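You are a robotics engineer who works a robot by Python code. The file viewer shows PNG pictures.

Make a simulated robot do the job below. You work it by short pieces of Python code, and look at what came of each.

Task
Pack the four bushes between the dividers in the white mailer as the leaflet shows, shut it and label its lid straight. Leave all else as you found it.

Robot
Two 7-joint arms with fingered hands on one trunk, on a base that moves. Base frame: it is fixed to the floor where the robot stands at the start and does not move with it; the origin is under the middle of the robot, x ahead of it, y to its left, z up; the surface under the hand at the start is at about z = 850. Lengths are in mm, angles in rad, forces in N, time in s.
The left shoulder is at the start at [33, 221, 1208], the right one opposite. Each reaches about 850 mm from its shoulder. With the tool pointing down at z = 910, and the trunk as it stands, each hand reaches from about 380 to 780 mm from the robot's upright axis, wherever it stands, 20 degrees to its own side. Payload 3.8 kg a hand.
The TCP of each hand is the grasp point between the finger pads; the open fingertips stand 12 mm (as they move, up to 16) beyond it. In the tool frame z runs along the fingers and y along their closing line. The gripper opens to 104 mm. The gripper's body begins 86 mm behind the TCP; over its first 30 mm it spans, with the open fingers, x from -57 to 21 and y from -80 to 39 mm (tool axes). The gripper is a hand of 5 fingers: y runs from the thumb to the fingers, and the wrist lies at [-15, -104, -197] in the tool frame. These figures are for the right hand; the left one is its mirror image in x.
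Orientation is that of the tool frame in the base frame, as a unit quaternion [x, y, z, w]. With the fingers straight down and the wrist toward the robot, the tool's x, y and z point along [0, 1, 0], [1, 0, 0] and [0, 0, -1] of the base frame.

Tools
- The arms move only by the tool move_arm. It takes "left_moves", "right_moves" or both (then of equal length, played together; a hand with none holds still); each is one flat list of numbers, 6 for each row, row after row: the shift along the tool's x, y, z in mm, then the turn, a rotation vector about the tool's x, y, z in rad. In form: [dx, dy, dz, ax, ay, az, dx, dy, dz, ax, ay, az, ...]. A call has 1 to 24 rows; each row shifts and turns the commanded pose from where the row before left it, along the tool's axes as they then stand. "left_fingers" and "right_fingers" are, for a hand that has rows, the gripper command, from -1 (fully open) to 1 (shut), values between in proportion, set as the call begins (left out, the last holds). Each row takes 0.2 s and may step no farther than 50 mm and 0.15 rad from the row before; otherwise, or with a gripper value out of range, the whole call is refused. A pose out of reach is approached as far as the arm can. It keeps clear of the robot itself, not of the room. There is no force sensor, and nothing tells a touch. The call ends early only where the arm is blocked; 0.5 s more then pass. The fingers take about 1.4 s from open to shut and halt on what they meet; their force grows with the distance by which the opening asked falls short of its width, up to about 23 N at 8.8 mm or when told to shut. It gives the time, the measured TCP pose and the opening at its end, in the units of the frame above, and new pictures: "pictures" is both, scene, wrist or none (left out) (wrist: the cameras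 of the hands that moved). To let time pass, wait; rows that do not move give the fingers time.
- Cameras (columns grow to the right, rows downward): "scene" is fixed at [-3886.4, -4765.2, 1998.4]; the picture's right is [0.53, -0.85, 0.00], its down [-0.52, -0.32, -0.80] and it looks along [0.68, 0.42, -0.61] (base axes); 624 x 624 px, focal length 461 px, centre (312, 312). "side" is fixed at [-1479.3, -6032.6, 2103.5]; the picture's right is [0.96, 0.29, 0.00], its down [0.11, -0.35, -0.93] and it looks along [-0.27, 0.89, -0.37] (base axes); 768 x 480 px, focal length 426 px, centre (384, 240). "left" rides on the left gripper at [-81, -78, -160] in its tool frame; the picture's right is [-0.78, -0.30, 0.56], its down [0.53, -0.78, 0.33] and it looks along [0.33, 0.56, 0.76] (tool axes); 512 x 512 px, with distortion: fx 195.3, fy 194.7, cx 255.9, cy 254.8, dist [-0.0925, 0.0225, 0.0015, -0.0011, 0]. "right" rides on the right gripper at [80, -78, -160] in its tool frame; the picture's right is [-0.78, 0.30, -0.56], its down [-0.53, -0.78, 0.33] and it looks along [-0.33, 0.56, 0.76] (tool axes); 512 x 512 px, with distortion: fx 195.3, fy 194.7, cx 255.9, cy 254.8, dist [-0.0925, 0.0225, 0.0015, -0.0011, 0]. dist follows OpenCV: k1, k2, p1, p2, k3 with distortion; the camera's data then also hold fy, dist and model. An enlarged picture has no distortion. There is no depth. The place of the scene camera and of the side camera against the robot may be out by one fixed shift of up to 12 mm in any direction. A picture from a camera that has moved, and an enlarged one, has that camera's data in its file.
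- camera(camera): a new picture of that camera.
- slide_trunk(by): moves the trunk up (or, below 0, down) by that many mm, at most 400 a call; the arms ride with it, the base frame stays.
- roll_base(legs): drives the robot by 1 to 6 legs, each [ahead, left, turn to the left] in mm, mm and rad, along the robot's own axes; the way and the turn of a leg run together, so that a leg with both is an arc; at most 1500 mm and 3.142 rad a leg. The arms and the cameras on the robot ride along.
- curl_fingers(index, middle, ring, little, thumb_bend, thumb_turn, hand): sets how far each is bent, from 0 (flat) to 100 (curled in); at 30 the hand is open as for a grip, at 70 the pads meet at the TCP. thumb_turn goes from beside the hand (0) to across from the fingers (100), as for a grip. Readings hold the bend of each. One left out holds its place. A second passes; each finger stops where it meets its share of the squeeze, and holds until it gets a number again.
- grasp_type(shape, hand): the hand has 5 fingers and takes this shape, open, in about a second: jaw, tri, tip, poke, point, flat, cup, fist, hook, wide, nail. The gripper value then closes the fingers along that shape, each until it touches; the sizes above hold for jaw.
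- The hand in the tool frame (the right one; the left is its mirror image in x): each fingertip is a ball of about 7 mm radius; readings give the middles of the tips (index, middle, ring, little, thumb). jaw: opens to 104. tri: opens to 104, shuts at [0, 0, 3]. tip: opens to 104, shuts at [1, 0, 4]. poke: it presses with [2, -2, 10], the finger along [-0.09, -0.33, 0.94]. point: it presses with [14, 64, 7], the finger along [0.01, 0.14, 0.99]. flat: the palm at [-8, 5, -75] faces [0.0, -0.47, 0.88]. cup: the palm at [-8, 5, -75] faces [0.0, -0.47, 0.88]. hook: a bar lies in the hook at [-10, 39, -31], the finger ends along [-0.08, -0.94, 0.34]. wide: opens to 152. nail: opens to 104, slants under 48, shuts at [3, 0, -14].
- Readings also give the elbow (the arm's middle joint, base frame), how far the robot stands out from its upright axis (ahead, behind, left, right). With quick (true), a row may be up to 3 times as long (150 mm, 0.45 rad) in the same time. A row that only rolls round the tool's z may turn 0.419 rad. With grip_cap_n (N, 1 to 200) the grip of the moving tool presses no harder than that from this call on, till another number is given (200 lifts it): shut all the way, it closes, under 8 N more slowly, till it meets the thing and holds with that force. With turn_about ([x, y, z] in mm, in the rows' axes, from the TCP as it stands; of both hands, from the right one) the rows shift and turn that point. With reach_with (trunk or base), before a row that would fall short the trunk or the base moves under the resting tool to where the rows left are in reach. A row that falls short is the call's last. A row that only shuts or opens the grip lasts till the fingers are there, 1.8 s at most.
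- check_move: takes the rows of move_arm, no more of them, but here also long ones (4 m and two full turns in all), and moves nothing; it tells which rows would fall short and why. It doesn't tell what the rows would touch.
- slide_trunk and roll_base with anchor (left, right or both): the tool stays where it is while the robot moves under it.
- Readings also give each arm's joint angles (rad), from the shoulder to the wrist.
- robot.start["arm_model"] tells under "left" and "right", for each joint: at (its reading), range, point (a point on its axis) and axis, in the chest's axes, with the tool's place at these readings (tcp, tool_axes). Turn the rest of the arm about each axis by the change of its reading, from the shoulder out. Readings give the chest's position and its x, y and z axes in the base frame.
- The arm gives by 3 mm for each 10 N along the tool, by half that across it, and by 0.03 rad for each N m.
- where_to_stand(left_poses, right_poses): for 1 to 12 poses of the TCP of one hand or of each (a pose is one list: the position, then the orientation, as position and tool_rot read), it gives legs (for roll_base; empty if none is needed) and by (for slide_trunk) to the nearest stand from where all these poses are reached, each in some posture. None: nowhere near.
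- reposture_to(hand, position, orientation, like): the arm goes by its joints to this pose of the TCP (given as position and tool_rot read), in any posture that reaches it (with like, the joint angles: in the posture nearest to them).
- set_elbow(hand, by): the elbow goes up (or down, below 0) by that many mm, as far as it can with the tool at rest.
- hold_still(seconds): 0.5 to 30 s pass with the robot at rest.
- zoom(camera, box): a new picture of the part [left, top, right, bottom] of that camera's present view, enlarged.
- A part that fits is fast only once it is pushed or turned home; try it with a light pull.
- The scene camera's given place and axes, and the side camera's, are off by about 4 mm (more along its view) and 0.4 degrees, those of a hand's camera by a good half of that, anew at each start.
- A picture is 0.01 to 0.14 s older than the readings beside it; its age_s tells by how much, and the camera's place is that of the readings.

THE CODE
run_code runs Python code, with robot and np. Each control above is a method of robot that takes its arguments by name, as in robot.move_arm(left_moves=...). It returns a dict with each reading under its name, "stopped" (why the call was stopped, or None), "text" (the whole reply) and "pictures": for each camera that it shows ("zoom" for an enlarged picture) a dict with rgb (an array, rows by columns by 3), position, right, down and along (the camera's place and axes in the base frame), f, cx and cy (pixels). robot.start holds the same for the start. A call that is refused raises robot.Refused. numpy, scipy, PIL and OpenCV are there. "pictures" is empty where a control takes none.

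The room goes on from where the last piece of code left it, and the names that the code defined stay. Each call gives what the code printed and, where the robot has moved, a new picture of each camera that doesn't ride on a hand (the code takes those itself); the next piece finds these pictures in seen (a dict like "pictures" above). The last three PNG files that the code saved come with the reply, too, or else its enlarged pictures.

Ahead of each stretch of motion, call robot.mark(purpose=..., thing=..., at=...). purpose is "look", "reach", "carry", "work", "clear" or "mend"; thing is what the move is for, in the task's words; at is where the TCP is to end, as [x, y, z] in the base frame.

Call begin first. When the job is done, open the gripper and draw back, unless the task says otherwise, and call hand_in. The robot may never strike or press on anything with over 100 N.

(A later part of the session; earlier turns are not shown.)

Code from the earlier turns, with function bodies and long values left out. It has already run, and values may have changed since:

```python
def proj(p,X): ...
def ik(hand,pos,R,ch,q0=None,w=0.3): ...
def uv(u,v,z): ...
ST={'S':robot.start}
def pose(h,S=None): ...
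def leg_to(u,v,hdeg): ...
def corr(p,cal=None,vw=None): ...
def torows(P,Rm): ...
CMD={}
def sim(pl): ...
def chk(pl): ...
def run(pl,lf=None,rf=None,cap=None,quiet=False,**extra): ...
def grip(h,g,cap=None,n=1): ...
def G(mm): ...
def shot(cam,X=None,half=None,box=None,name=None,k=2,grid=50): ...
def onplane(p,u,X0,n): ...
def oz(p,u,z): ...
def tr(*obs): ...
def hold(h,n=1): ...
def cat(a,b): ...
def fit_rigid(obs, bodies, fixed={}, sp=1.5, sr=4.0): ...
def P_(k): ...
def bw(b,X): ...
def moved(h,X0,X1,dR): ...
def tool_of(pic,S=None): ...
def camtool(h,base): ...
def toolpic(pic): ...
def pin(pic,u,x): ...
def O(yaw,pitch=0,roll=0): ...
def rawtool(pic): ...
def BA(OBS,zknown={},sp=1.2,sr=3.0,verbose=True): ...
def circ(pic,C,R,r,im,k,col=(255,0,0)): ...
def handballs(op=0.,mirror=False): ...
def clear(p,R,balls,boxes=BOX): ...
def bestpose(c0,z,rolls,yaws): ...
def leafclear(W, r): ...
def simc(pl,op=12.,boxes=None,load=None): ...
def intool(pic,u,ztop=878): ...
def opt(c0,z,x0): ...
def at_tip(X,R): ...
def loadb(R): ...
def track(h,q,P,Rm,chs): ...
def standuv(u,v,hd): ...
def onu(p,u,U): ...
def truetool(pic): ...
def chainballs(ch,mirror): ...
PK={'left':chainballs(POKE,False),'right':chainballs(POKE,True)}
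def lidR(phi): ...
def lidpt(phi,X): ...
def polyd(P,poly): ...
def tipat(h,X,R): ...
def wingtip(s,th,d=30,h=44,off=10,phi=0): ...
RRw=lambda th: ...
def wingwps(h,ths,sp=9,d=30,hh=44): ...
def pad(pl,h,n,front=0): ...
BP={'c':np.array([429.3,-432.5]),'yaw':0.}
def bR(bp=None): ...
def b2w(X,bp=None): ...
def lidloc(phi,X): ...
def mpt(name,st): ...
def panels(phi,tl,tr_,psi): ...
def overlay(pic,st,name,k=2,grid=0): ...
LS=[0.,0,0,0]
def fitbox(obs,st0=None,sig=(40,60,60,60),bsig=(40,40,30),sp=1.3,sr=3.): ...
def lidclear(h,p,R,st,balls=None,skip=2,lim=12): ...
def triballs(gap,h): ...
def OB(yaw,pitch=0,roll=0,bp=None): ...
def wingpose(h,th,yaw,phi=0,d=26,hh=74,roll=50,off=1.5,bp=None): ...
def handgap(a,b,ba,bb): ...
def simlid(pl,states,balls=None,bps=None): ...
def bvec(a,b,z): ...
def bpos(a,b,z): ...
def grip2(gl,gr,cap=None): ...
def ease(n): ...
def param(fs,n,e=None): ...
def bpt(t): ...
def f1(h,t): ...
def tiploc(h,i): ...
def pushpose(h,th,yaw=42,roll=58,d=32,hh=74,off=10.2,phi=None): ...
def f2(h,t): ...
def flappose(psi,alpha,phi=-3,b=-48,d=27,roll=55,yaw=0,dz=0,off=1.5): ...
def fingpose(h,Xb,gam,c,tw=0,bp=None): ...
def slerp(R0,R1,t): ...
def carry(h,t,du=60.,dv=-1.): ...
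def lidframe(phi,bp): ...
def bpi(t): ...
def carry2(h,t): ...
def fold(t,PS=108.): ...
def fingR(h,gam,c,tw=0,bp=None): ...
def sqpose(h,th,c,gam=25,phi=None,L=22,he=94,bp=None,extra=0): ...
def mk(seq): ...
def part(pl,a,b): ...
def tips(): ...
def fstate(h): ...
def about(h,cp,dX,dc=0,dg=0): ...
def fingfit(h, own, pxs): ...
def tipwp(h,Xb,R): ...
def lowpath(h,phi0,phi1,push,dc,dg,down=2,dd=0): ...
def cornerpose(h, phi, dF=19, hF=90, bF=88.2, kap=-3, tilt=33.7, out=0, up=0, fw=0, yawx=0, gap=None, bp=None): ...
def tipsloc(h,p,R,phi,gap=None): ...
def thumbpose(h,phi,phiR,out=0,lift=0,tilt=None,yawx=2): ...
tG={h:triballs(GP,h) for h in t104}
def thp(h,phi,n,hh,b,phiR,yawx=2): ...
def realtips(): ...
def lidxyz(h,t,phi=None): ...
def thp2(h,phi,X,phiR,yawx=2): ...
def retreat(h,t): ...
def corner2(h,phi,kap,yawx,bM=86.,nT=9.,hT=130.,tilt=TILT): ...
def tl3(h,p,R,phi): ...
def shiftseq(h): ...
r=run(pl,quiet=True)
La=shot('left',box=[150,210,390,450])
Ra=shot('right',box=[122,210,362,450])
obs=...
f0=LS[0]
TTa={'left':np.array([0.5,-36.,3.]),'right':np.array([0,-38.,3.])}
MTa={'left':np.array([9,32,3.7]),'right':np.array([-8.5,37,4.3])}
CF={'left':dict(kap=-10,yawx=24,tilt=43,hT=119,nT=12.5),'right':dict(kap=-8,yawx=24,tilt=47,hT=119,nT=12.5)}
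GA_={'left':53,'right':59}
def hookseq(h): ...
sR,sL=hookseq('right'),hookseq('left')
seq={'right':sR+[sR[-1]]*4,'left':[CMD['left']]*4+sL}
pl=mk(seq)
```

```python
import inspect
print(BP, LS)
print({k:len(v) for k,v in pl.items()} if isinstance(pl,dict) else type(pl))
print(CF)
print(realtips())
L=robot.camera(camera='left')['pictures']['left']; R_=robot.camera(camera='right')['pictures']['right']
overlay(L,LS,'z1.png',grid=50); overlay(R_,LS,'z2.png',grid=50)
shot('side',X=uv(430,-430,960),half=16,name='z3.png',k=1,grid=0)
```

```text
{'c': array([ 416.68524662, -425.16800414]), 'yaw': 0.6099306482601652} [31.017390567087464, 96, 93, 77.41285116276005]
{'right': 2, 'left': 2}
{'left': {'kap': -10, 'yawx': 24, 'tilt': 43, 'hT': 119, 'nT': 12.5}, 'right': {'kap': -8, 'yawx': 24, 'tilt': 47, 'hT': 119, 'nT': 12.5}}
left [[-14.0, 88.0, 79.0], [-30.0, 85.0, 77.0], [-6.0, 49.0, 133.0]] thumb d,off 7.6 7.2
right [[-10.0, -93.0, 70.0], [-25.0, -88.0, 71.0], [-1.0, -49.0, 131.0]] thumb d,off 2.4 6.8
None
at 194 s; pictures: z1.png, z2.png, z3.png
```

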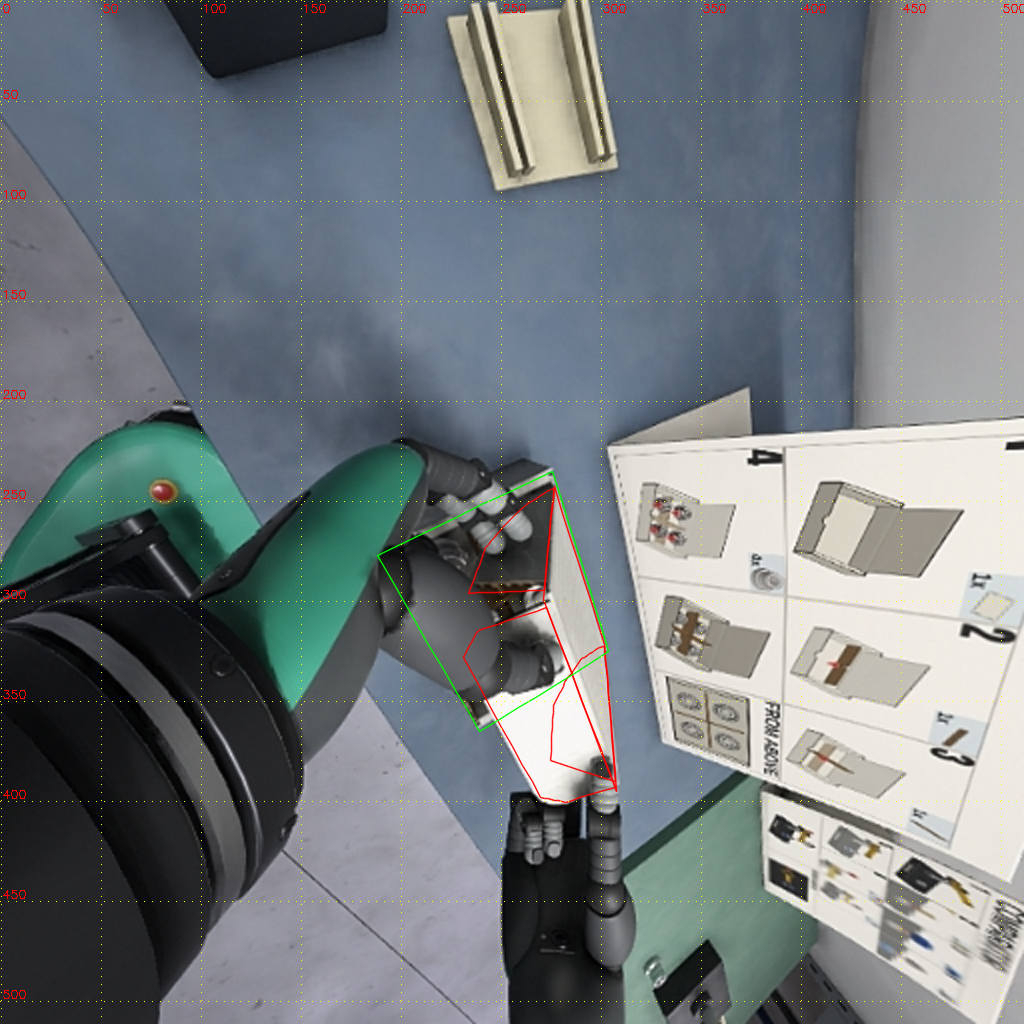

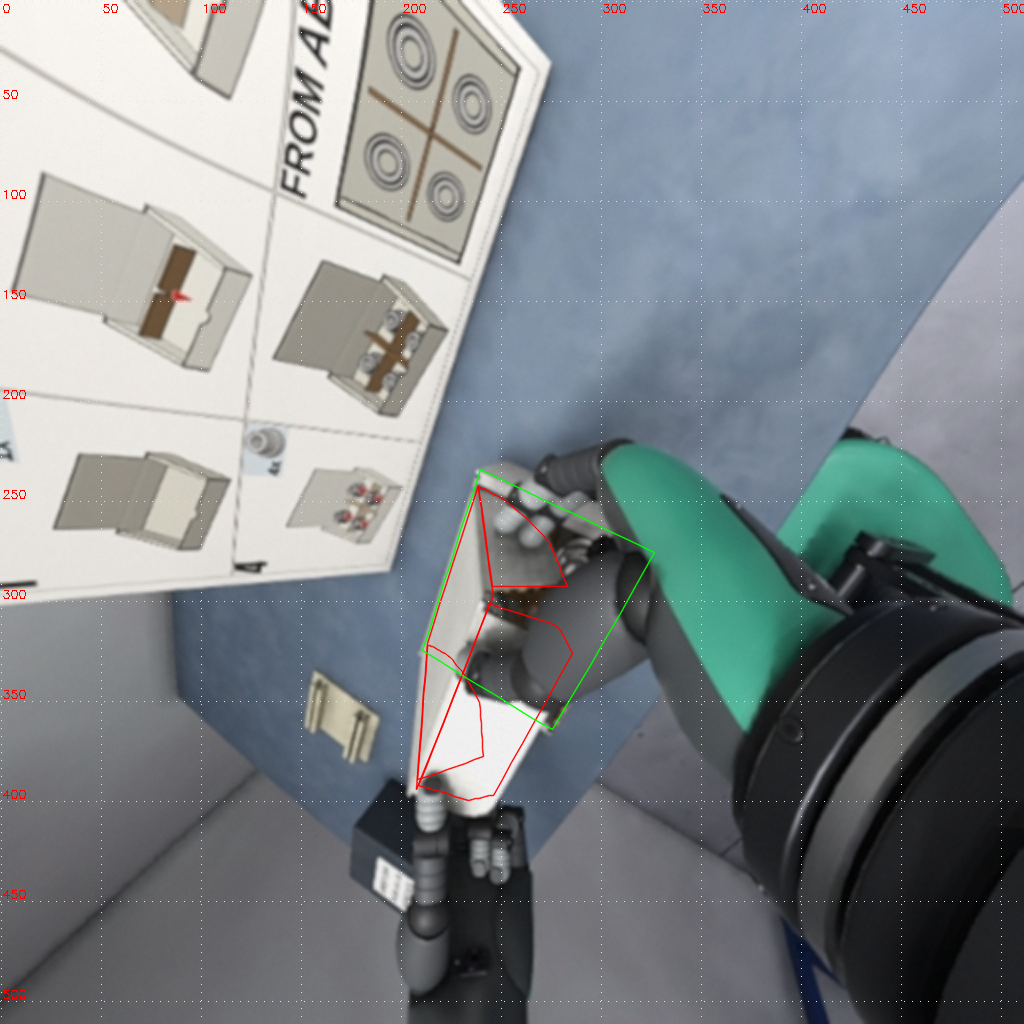

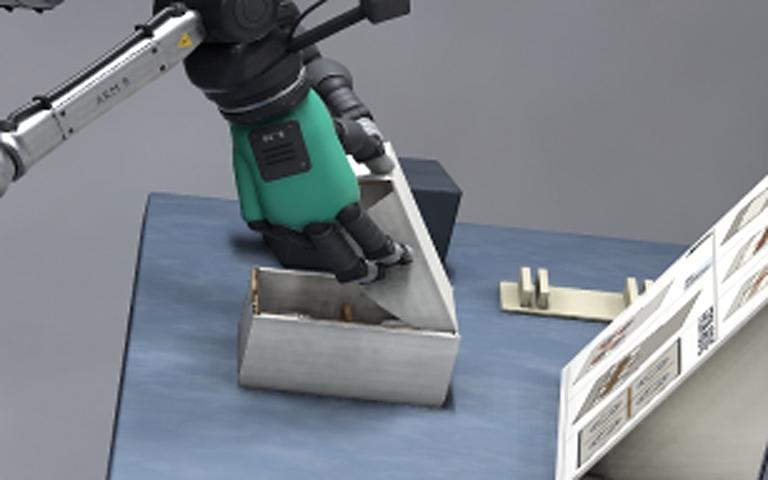

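```python
z=robot.zoom(camera='left',box=[390,200,512,322])['pictures']['zoom']
from PIL import Image
Image.fromarray(z['rgb']).rotate(90,expand=True).resize((900,900)).save('z1.png')
for h in ('right','left'):
    print(h)
    for i,(p,R) in enumerate(zip(*pl[h][1:2])) if False else []: pass
print(type(pl['right'][0]),type(pl['right'][1]))
print(np.array(pl['right'][0]).reshape(-1,6).round(2))
print(np.array(pl['left'][0]).reshape(-1,6).round(2))
```

```text
right
left
<class 'numpy.ndarray'> <class 'numpy.ndarray'>
[[ 274.44 -588.15  986.8   276.67 -588.21  991.23]
 [ 279.28 -588.07  994.12  285.15 -588.83  995.3 ]
 [ 287.38 -588.71  991.14  286.16 -588.14  987.49]
 [ 286.16 -588.14  987.49  286.16 -588.14  987.49]
 [ 286.16 -588.14  987.49  286.16 -588.14  987.49]
 [ 283.49 -587.45  985.66  278.31 -586.12  981.68]
 [ 272.22 -584.56  976.2   266.62 -583.12  970.2 ]
 [ 261.55 -581.82  963.71  258.78 -581.11  959.61]]
[[ 310.32 -447.41  989.14  310.32 -447.41  989.14]
 [ 310.32 -447.41  989.14  310.32 -447.41  989.14]
 [ 310.32 -447.41  989.14  312.57 -447.92  993.31]
 [ 315.25 -448.47  995.77  321.5  -449.9   995.98]
 [ 323.84 -450.3   991.34  322.67 -449.91  987.5 ]
 [ 320.   -449.23  985.7   314.81 -447.9   981.8 ]
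 [ 308.71 -446.33  976.41  303.09 -444.89  970.49]
 [ 297.99 -443.58  964.08  295.19 -442.87  960.03]]
at 194 s; pictures: z1.png
```

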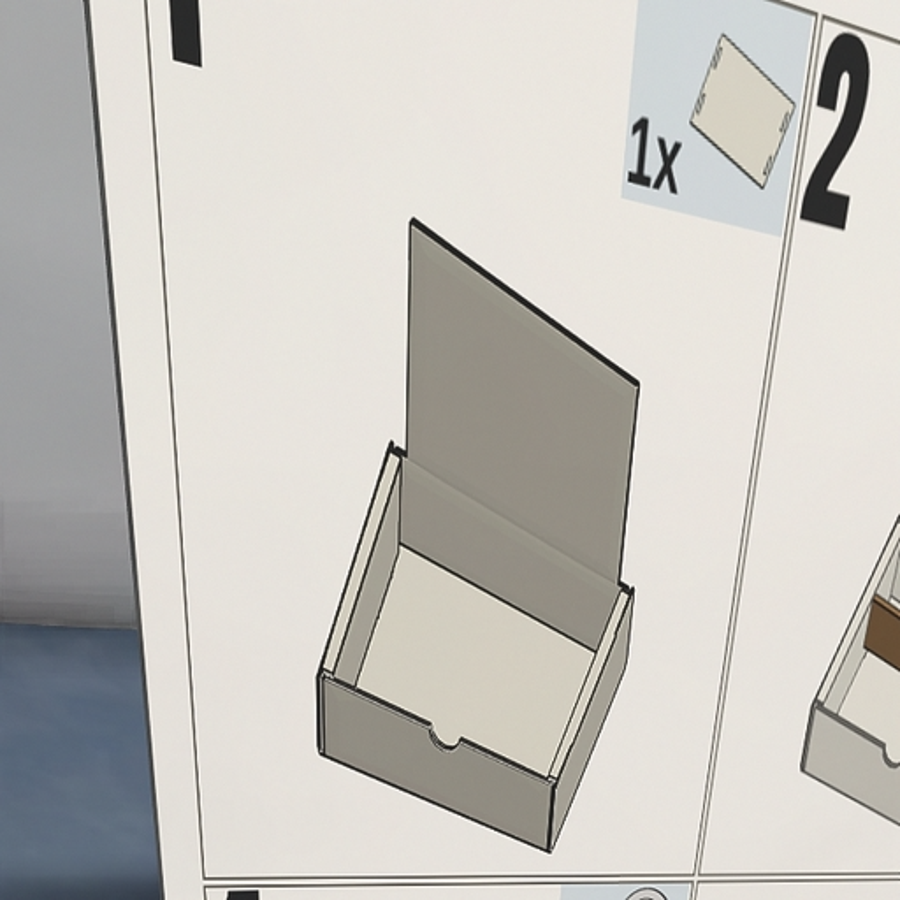

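```python
robot.mark(purpose='work',thing='lid of the white mailer',at=[278,-586,982])
r=run(part(pl,0,11))
print(realtips())
L=robot.camera(camera='left')['pictures']['left']; R_=robot.camera(camera='right')['pictures']['right']
LS=[37,96,93,70]
overlay(L,LS,'z1.png',grid=50); overlay(R_,LS,'z2.png',grid=50)
shot('side',X=uv(430,-430,960),half=16,name='z3.png',k=1,grid=0)
```

```text
right rows 11 err uvz [ 1.2 -1.6  0.7] rot err deg [-0.26  0.04 -0.19]
left rows 11 err uvz [-0.4 -0.4  0.4] rot err deg [-0.16 -0.11 -0.15]
t 196.4 stopped None base [-203.5, -369.1, -0.25] chest [-210.3, -370.9, 1210.4]
  right xyz [ 279.  -588.   982.4] uvz [ 421.7 -495.8  982.4] gap 59.5 elbow uv [  87. -766.  991.] q [ 0.58  0.53 -0.56  2.1   0.52 -1.64  2.72]
  left xyz [ 314.3 -448.2  982.2] uvz [ 419.6 -351.6  982.2] gap 50.0 elbow uv [ 100.  -24. 1030.] q [ 0.77  0.66 -0.8   2.07  0.68 -1.46  2.91]
left [[-13.0, 90.0, 70.0], [-29.0, 86.0, 69.0], [1.0, 52.0, 120.0]] thumb d,off -1.4 -4.0
right [[-13.0, -94.0, 66.0], [-30.0, -89.0, 66.0], [1.0, -44.0, 120.0]] thumb d,off -2.3 -3.6
None
at 196 s; pictures: scene, side, z1.png, z2.png, z3.png
```

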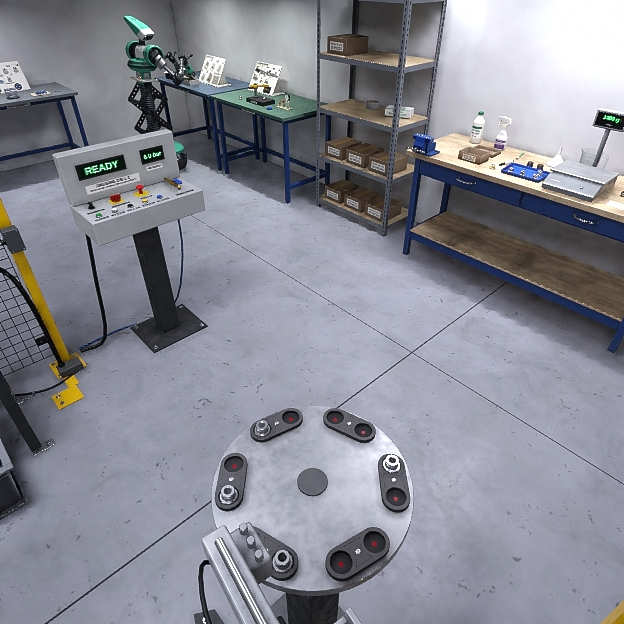

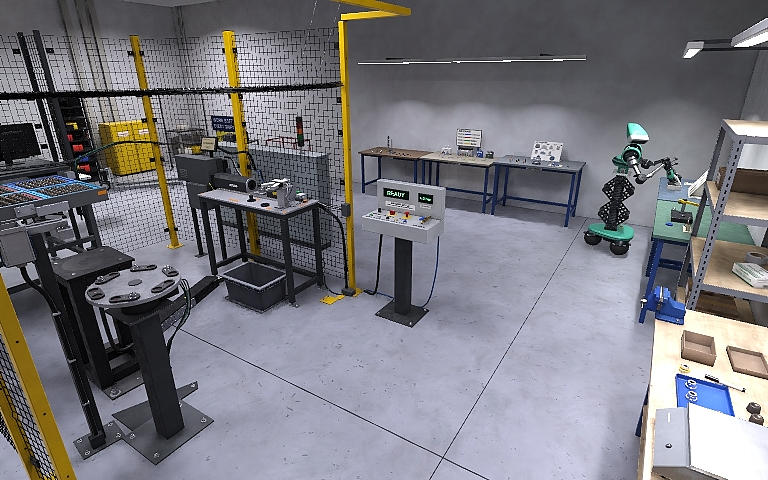

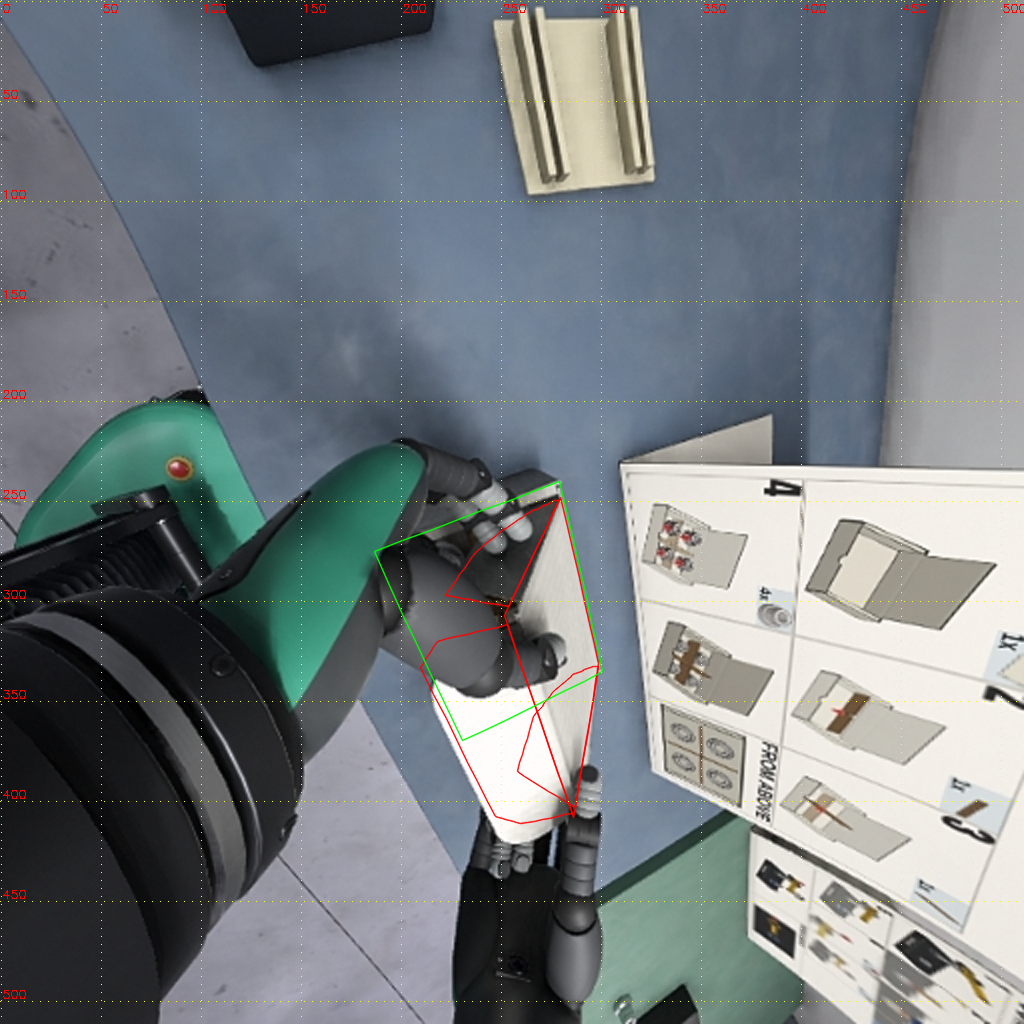

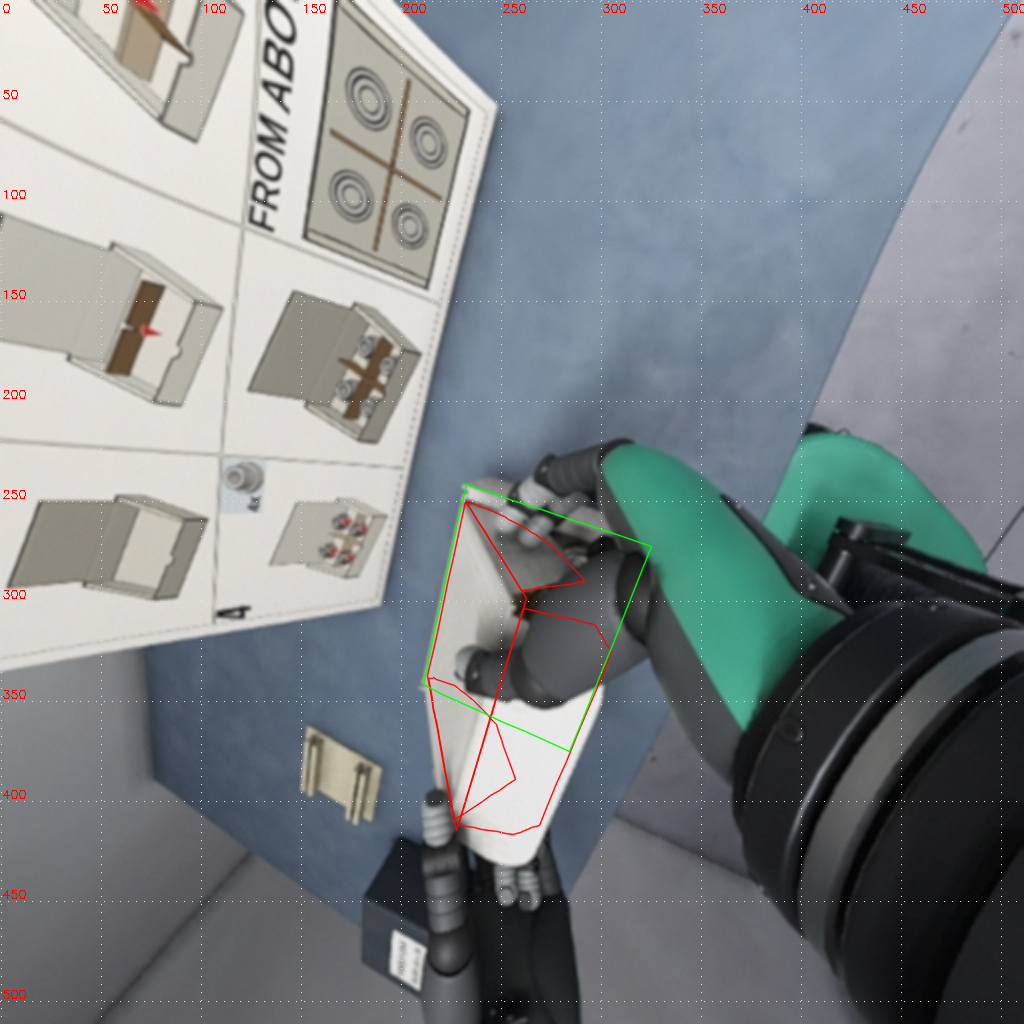

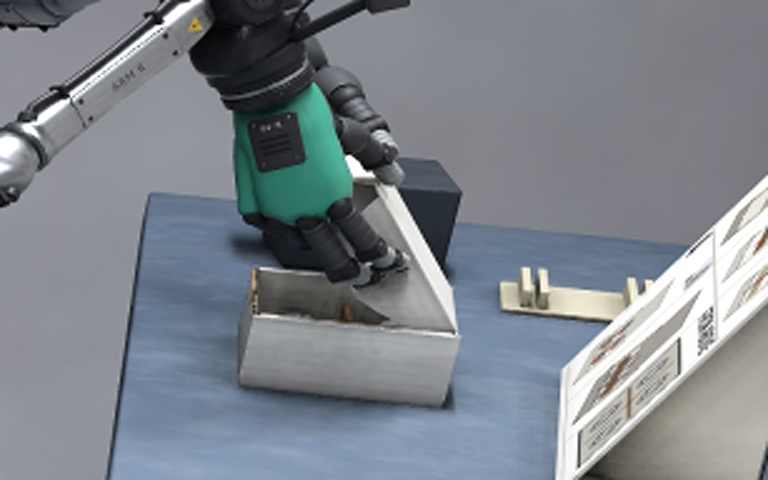

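```python
robot.mark(purpose='work',thing='lid of the white mailer',at=[262,-582,964])
r=run(part(pl,11,14))
LS=[52,96,93,68]
print(realtips())
L=robot.camera(camera='left')['pictures']['left']; R_=robot.camera(camera='right')['pictures']['right']
overlay(L,LS,'z1.png',grid=50); overlay(R_,LS,'z2.png',grid=50)
shot('side',X=uv(430,-430,940),half=16,name='z3.png',k=1,grid=0)
```

```text
right rows 3 err uvz [-1.2 -0.5  1.9] rot err deg [-0.22  0.15  0.13]
left rows 3 err uvz [-2.2 -0.3  1.1] rot err deg [-0.03  0.35 -0.04]
t 197.5 stopped None base [-203.5, -369.1, -0.25] chest [-210.3, -370.7, 1210.1]
  right xyz [ 260.3 -582.   965.6] uvz [ 402.1 -494.8  965.6] gap 59.2 elbow uv [  11. -765.  957.] q [ 0.27  0.52 -0.5   2.25  0.18 -1.36  2.67]
  left xyz [ 295.8 -443.3  965.2] uvz [ 400.5 -351.6  965.2] gap 49.8 elbow uv [ 36. -36. 981.] q [ 0.43  0.62 -0.7   2.21  0.27 -1.28  2.84]
left [[-7.0, 90.0, 73.0], [-22.0, 87.0, 73.0], [13.0, 53.0, 121.0]] thumb d,off -13.1 1.7
right [[-7.0, -93.0, 69.0], [-24.0, -86.0, 72.0], [13.0, -43.0, 121.0]] thumb d,off -13.3 2.6
None
at 198 s; pictures: scene, side, z1.png, z2.png, z3.png
```

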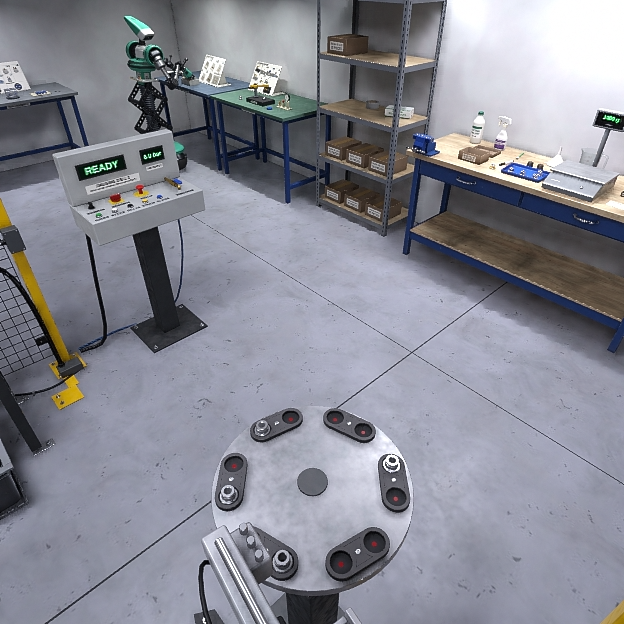

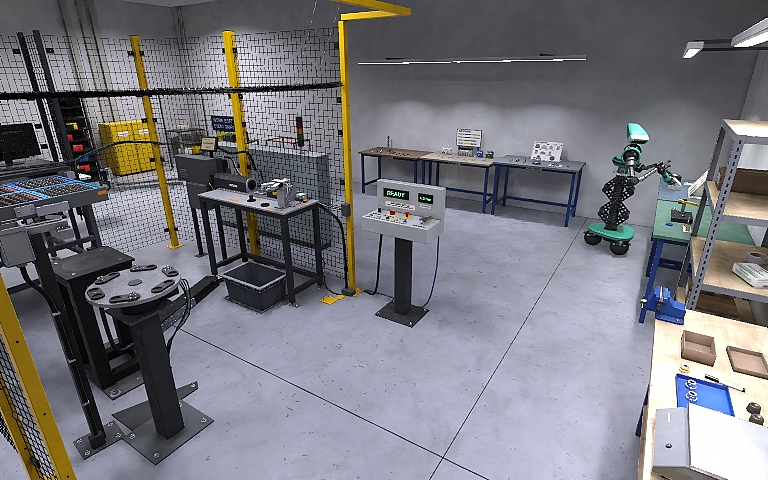

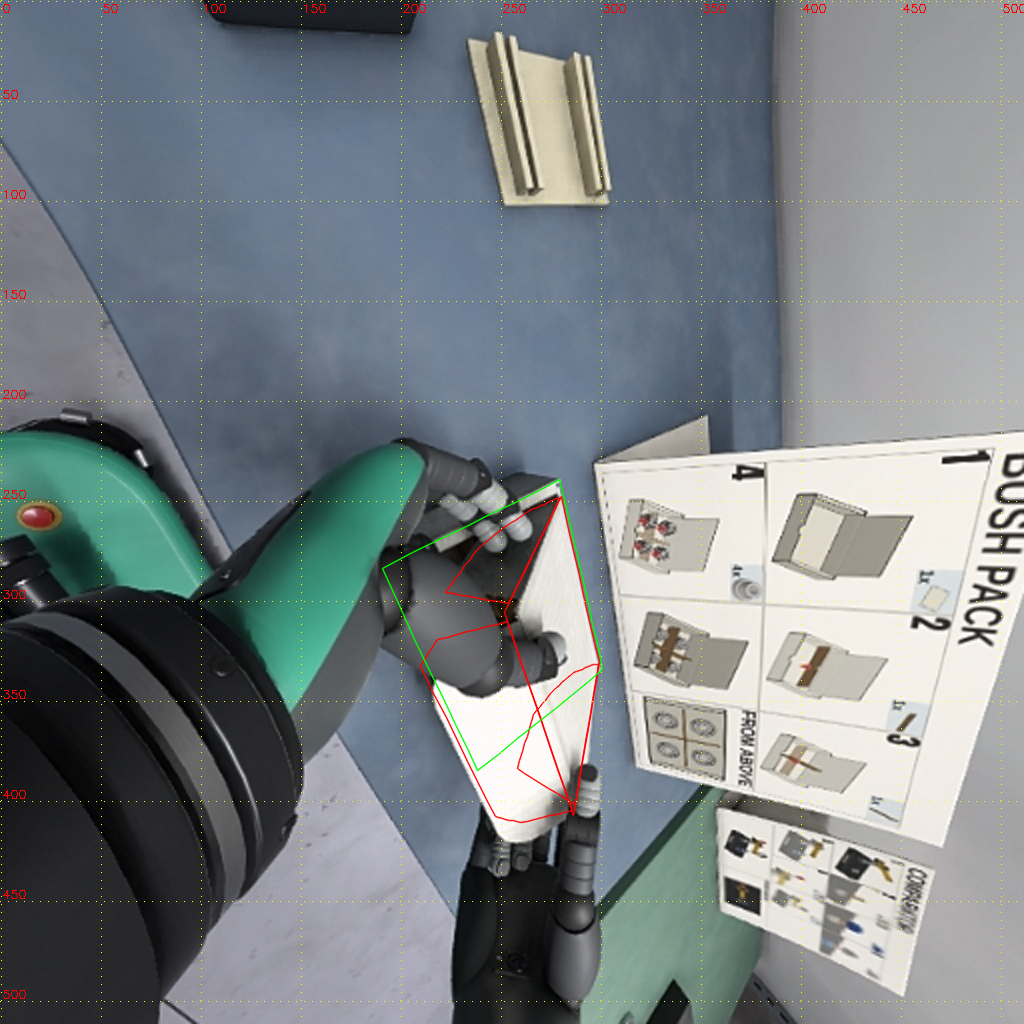

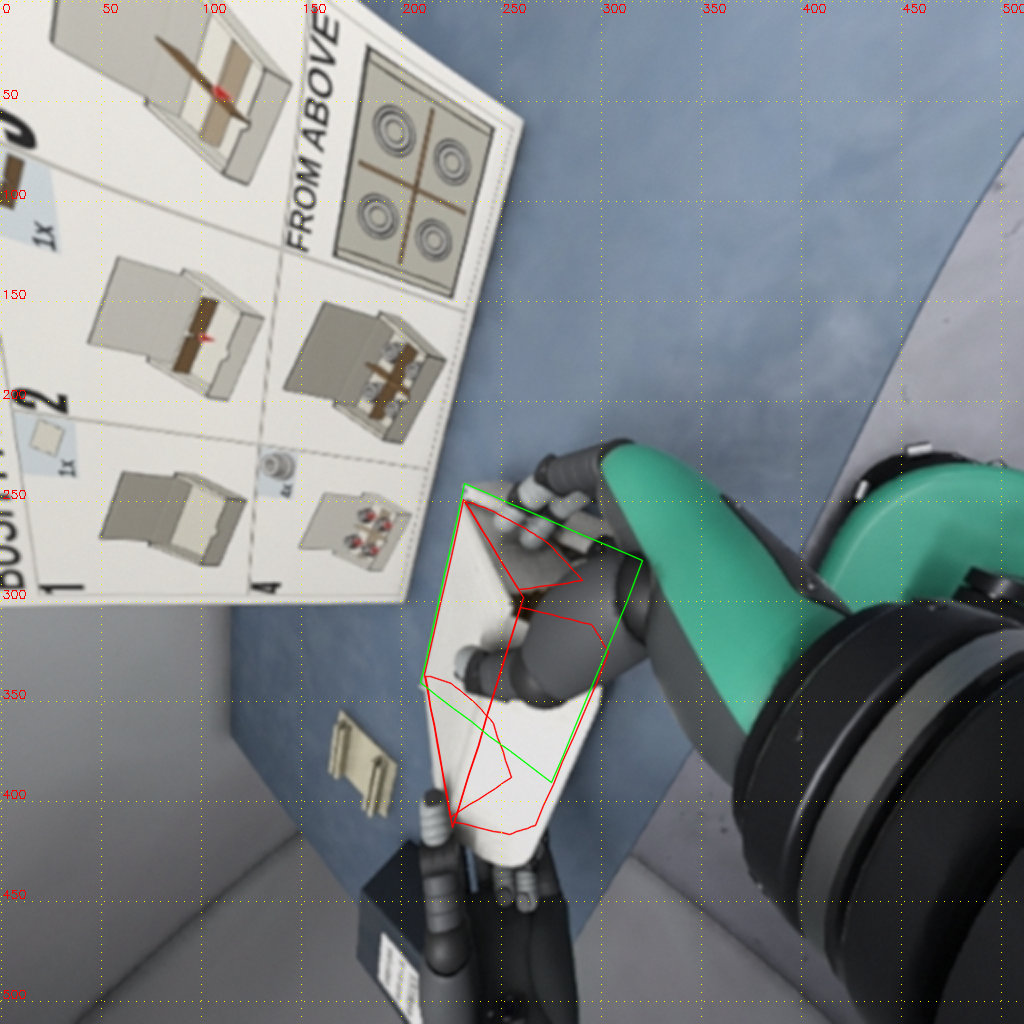

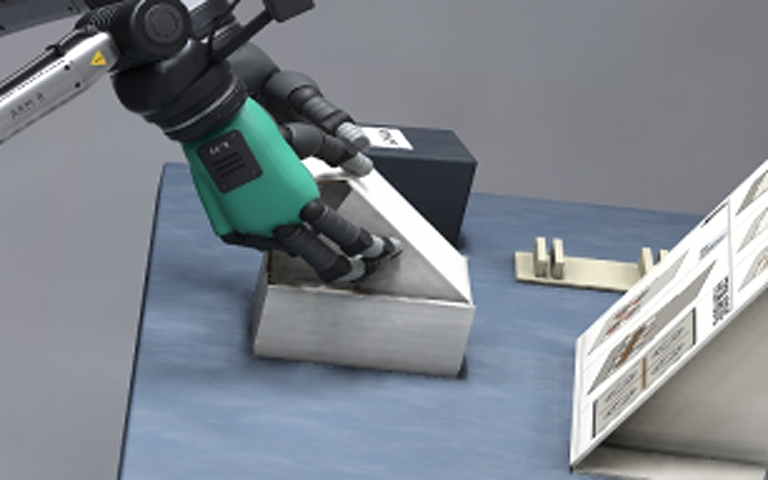

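```python
zl=shot('left',box=[195,215,295,315],name='z1.png',k=2,grid=0)
zr=shot('right',box=[215,215,315,315],name='z2.png',k=2,grid=0)
zs=shot('side',X=uv(410,-500,930),half=8,name='z3.png',k=1,grid=0)
print(ST['S'].keys())
print(type(zl))
```

```text
dict_keys(['stopped', 'text', 't', 'left_position', 'left_tool_rot', 'left_finger_gap', 'left_shape', 'left_bend', 'left_fingertips', 'left_joint angles', 'left_elbow', 'right_position', 'right_tool_rot', 'right_finger_gap', 'right_shape', 'right_bend', 'right_fingertips', 'right_joint angles', 'right_elbow', "left joints allow a turn about the tool's z of", "right joints allow a turn about the tool's z of", 'trunk travel left (down, up)', 'robot x, y, heading', 'stands out', 'chest position', 'chest axes', 'pictures'])
<class 'dict'>
at 198 s; pictures: z1.png, z2.png, z3.png
```

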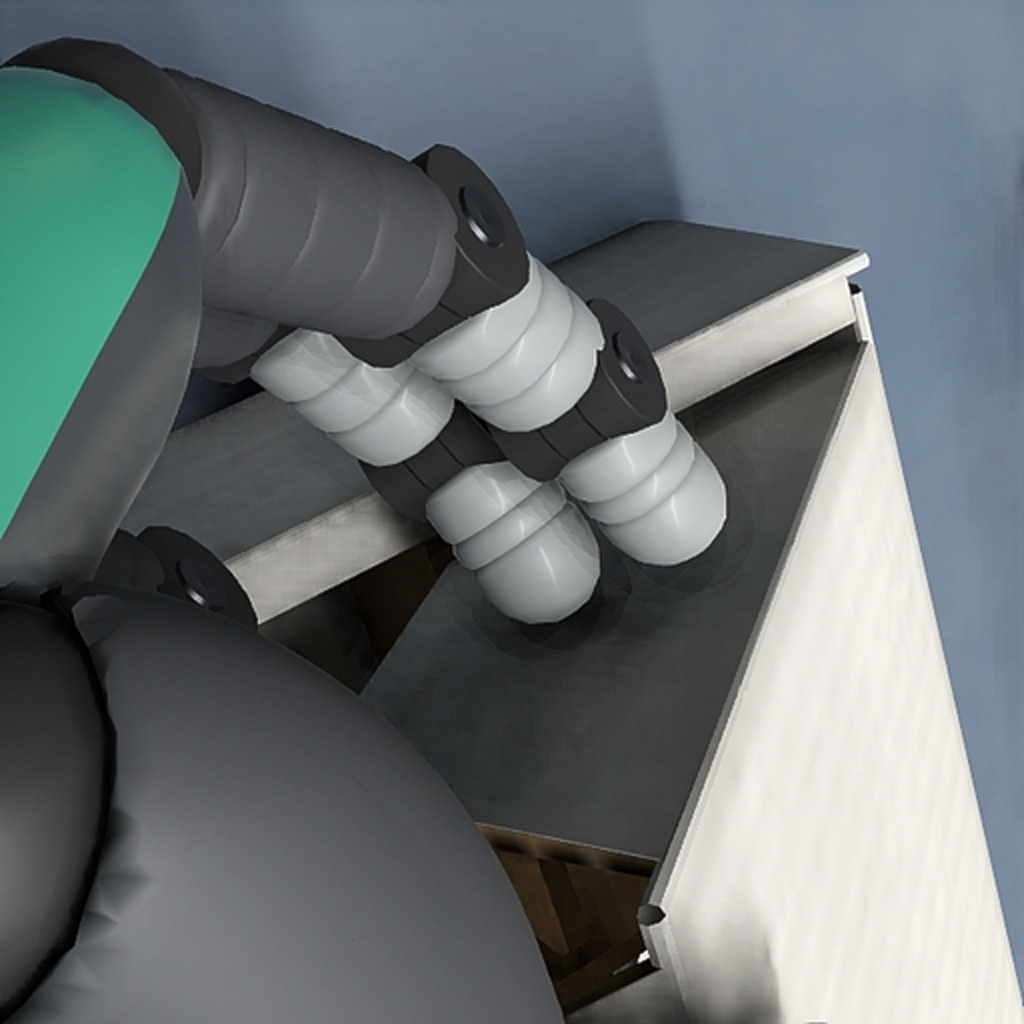

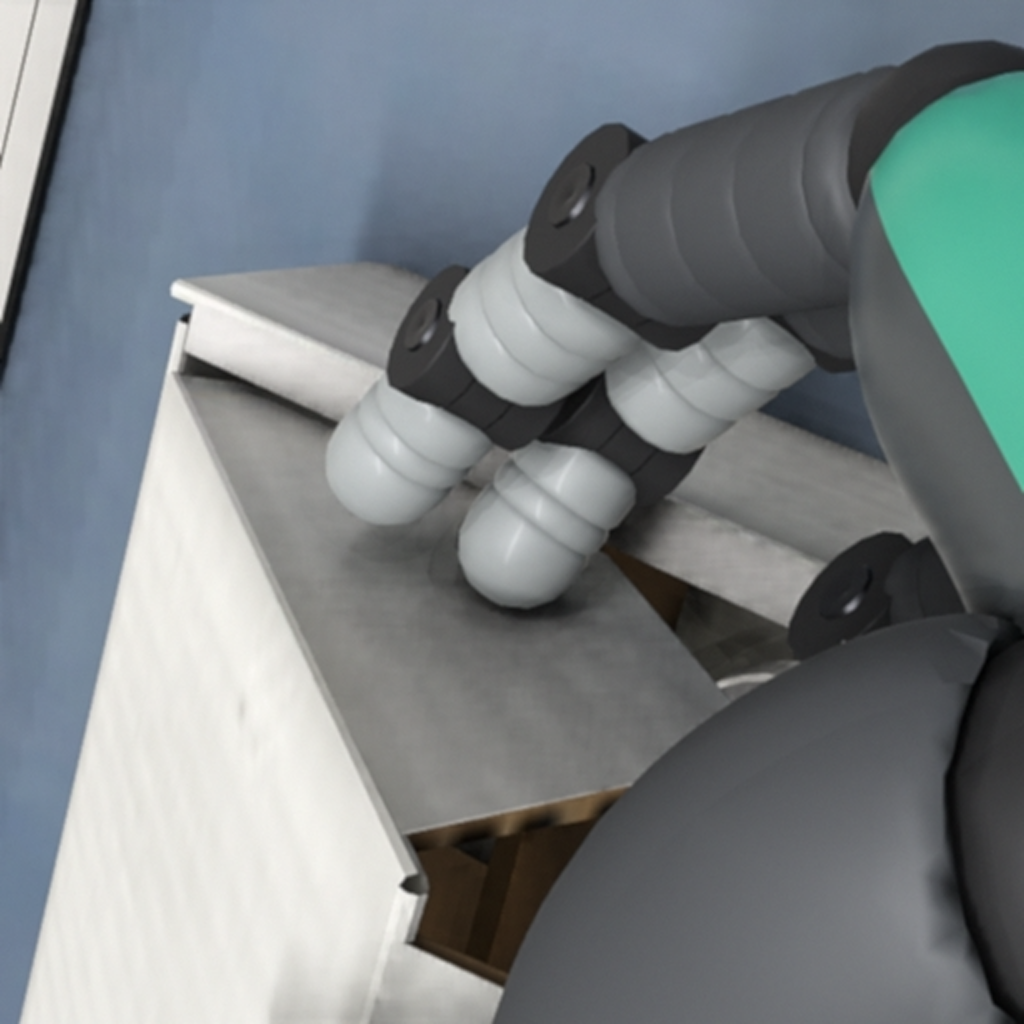

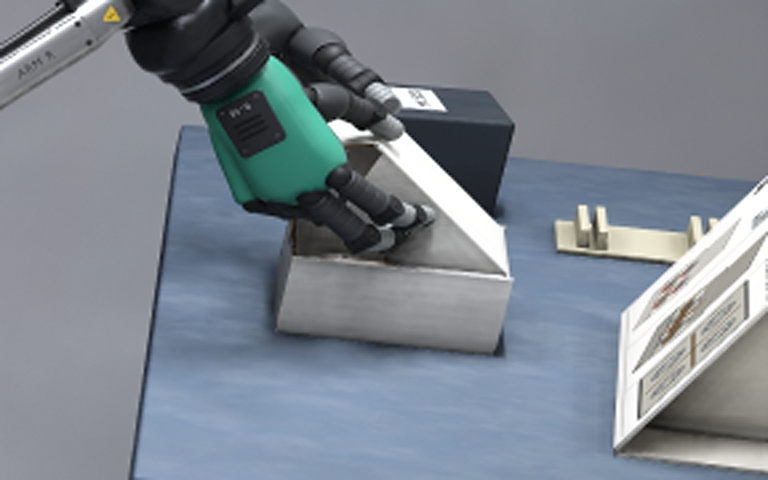

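```python
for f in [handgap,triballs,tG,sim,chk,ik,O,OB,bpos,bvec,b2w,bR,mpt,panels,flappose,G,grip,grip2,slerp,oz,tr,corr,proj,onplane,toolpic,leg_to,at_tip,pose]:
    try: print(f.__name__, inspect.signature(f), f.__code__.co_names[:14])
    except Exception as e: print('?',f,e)
print(TTa,MTa); print(PK if np.size(PK)<60 else type(PK))
B=triballs(59,'right'); print(type(B),len(B)); print(np.round(np.array([np.r_[b[0],b[1]] if len(b)==2 else b for b in B],float),1))
for h in ('left','right'):
    p,R=CMD[h]; print(h,p,type(R)); print(ST['S'][h+'_fingertips'],ST['S'][h+'_bend'])
print(ST['S']["left joints allow a turn about the tool's z of"],ST['S']["right joints allow a turn about the tool's z of"])
```

```text
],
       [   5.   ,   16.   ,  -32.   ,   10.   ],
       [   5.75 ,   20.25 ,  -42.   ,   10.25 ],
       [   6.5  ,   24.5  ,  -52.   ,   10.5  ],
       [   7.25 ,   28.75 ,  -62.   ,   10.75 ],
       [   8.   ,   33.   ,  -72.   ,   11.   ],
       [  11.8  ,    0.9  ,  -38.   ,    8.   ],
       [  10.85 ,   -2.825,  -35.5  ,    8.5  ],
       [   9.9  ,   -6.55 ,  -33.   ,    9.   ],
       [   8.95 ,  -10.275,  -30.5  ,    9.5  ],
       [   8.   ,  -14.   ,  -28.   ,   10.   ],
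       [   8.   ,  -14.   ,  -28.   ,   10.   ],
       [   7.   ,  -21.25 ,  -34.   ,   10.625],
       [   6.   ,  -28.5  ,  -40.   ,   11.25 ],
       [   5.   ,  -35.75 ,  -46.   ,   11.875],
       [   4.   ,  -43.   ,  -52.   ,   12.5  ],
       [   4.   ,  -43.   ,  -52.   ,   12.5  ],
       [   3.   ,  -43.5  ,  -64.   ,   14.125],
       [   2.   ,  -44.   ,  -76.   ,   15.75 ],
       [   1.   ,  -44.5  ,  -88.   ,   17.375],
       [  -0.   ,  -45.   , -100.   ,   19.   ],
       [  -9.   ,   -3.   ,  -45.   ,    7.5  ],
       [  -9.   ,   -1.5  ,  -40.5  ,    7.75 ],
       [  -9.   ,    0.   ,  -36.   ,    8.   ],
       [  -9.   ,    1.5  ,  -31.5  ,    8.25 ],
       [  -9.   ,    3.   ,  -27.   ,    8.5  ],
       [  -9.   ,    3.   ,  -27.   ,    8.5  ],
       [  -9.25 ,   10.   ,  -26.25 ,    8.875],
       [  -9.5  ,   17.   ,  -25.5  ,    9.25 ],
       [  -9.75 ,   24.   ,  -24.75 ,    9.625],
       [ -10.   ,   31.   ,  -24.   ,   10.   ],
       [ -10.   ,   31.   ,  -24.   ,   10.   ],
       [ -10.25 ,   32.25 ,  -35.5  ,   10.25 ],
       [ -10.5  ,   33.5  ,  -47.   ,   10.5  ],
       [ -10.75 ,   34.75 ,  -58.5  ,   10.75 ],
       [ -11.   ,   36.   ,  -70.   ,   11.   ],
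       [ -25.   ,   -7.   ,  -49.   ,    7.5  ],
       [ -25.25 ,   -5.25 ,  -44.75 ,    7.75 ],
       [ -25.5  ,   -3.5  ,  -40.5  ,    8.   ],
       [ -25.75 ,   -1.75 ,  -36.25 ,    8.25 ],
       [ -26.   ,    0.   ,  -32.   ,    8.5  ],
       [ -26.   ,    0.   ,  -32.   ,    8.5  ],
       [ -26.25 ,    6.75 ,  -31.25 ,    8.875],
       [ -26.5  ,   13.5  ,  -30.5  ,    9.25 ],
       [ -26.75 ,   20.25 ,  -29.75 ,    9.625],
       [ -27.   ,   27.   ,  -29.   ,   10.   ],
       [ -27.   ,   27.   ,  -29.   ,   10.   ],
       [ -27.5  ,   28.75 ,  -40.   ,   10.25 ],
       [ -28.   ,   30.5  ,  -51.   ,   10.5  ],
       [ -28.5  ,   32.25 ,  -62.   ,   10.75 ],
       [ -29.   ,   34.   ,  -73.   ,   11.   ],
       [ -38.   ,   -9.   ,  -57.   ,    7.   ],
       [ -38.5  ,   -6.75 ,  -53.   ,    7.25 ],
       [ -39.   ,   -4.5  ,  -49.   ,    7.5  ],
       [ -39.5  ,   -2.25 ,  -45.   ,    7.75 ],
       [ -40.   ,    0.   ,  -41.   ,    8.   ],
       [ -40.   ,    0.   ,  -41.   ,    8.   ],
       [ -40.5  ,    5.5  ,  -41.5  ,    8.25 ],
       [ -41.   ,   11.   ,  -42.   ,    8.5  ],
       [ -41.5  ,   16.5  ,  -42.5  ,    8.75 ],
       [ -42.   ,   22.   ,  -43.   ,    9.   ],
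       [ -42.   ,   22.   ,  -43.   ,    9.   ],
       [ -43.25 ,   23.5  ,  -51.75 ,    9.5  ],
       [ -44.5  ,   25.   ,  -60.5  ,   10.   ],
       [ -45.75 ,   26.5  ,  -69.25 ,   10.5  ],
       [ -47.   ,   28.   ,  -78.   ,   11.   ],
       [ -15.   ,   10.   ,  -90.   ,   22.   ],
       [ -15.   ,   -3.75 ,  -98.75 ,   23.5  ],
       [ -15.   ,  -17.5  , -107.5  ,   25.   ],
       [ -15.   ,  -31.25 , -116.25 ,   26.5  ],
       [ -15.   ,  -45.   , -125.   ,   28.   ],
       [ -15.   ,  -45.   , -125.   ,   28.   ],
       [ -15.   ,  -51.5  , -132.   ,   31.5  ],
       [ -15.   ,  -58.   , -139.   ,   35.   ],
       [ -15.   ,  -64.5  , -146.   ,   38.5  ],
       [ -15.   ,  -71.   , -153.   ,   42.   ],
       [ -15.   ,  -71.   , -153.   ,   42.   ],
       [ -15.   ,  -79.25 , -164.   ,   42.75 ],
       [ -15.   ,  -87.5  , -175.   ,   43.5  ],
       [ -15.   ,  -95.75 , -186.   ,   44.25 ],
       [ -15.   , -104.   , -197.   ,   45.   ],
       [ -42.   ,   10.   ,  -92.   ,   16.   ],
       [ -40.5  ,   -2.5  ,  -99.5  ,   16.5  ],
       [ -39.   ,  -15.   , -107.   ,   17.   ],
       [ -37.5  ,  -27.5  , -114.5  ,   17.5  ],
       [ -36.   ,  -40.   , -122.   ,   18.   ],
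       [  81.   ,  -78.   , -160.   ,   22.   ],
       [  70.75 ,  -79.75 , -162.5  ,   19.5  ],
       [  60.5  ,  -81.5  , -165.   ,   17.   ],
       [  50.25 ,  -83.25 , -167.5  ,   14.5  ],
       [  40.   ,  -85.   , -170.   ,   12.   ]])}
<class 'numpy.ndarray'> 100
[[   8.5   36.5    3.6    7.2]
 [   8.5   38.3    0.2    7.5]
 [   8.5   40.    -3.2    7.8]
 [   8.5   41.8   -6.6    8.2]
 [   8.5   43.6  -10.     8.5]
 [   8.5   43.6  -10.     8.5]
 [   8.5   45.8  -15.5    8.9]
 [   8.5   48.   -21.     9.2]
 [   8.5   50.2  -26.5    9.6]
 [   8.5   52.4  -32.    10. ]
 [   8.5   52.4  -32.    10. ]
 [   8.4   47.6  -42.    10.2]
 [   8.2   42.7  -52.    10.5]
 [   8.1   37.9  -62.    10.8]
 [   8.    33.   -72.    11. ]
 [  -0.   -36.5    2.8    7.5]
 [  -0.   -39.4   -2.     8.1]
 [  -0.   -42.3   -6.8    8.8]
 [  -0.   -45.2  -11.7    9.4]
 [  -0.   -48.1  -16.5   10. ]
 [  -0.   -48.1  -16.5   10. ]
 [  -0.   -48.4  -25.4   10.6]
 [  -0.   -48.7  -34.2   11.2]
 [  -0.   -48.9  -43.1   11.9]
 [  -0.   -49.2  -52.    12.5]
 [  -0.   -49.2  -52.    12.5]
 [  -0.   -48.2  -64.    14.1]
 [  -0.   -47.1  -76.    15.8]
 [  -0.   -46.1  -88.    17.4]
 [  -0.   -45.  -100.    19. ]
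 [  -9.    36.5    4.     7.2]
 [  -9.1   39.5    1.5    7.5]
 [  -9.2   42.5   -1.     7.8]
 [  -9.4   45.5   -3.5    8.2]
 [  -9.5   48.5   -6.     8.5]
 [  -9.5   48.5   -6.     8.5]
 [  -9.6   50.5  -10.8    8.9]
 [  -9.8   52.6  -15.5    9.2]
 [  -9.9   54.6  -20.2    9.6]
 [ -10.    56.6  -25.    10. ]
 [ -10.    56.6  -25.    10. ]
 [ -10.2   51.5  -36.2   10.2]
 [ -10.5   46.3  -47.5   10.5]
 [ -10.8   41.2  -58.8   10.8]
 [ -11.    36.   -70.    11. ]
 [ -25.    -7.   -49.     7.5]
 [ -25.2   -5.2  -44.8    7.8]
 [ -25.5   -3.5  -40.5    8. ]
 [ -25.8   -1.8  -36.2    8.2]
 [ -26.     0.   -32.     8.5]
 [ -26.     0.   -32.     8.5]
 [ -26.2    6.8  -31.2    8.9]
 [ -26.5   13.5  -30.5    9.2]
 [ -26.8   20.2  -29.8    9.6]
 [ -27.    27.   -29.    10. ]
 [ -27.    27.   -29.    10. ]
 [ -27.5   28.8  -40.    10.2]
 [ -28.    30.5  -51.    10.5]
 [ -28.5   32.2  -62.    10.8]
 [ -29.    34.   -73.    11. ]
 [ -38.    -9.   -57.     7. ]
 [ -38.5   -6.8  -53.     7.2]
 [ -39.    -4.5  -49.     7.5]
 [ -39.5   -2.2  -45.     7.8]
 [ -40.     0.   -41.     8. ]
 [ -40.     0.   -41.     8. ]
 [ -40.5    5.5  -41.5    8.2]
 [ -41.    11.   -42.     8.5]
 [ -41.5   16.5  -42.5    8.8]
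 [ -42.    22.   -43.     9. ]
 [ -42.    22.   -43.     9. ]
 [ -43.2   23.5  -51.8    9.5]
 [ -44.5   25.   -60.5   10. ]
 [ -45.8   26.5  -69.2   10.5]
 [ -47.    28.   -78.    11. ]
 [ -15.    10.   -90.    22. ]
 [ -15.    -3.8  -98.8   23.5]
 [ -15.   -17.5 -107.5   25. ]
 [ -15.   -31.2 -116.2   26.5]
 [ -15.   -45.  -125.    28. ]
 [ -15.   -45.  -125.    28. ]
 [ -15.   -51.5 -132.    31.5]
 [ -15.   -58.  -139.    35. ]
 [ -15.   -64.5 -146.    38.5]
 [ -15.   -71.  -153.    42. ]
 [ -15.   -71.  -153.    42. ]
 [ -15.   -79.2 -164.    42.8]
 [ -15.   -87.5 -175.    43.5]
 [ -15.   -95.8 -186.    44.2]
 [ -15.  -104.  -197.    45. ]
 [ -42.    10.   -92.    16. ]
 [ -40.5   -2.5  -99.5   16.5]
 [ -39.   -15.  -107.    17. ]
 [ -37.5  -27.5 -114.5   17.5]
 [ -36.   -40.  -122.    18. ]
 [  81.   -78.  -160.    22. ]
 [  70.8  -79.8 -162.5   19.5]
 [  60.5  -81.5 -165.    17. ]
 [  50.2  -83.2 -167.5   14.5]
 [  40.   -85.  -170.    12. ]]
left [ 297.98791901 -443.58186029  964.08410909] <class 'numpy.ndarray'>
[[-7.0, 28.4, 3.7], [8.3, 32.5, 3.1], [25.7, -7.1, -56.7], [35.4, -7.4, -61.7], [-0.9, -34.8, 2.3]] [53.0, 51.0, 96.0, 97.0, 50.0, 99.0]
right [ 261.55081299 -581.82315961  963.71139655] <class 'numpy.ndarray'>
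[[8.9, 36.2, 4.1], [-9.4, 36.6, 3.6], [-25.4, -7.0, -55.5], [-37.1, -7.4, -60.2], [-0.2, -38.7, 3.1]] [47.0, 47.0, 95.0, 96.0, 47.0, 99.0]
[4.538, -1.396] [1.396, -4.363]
at 198 s; pictures: none, as the robot has not moved
```

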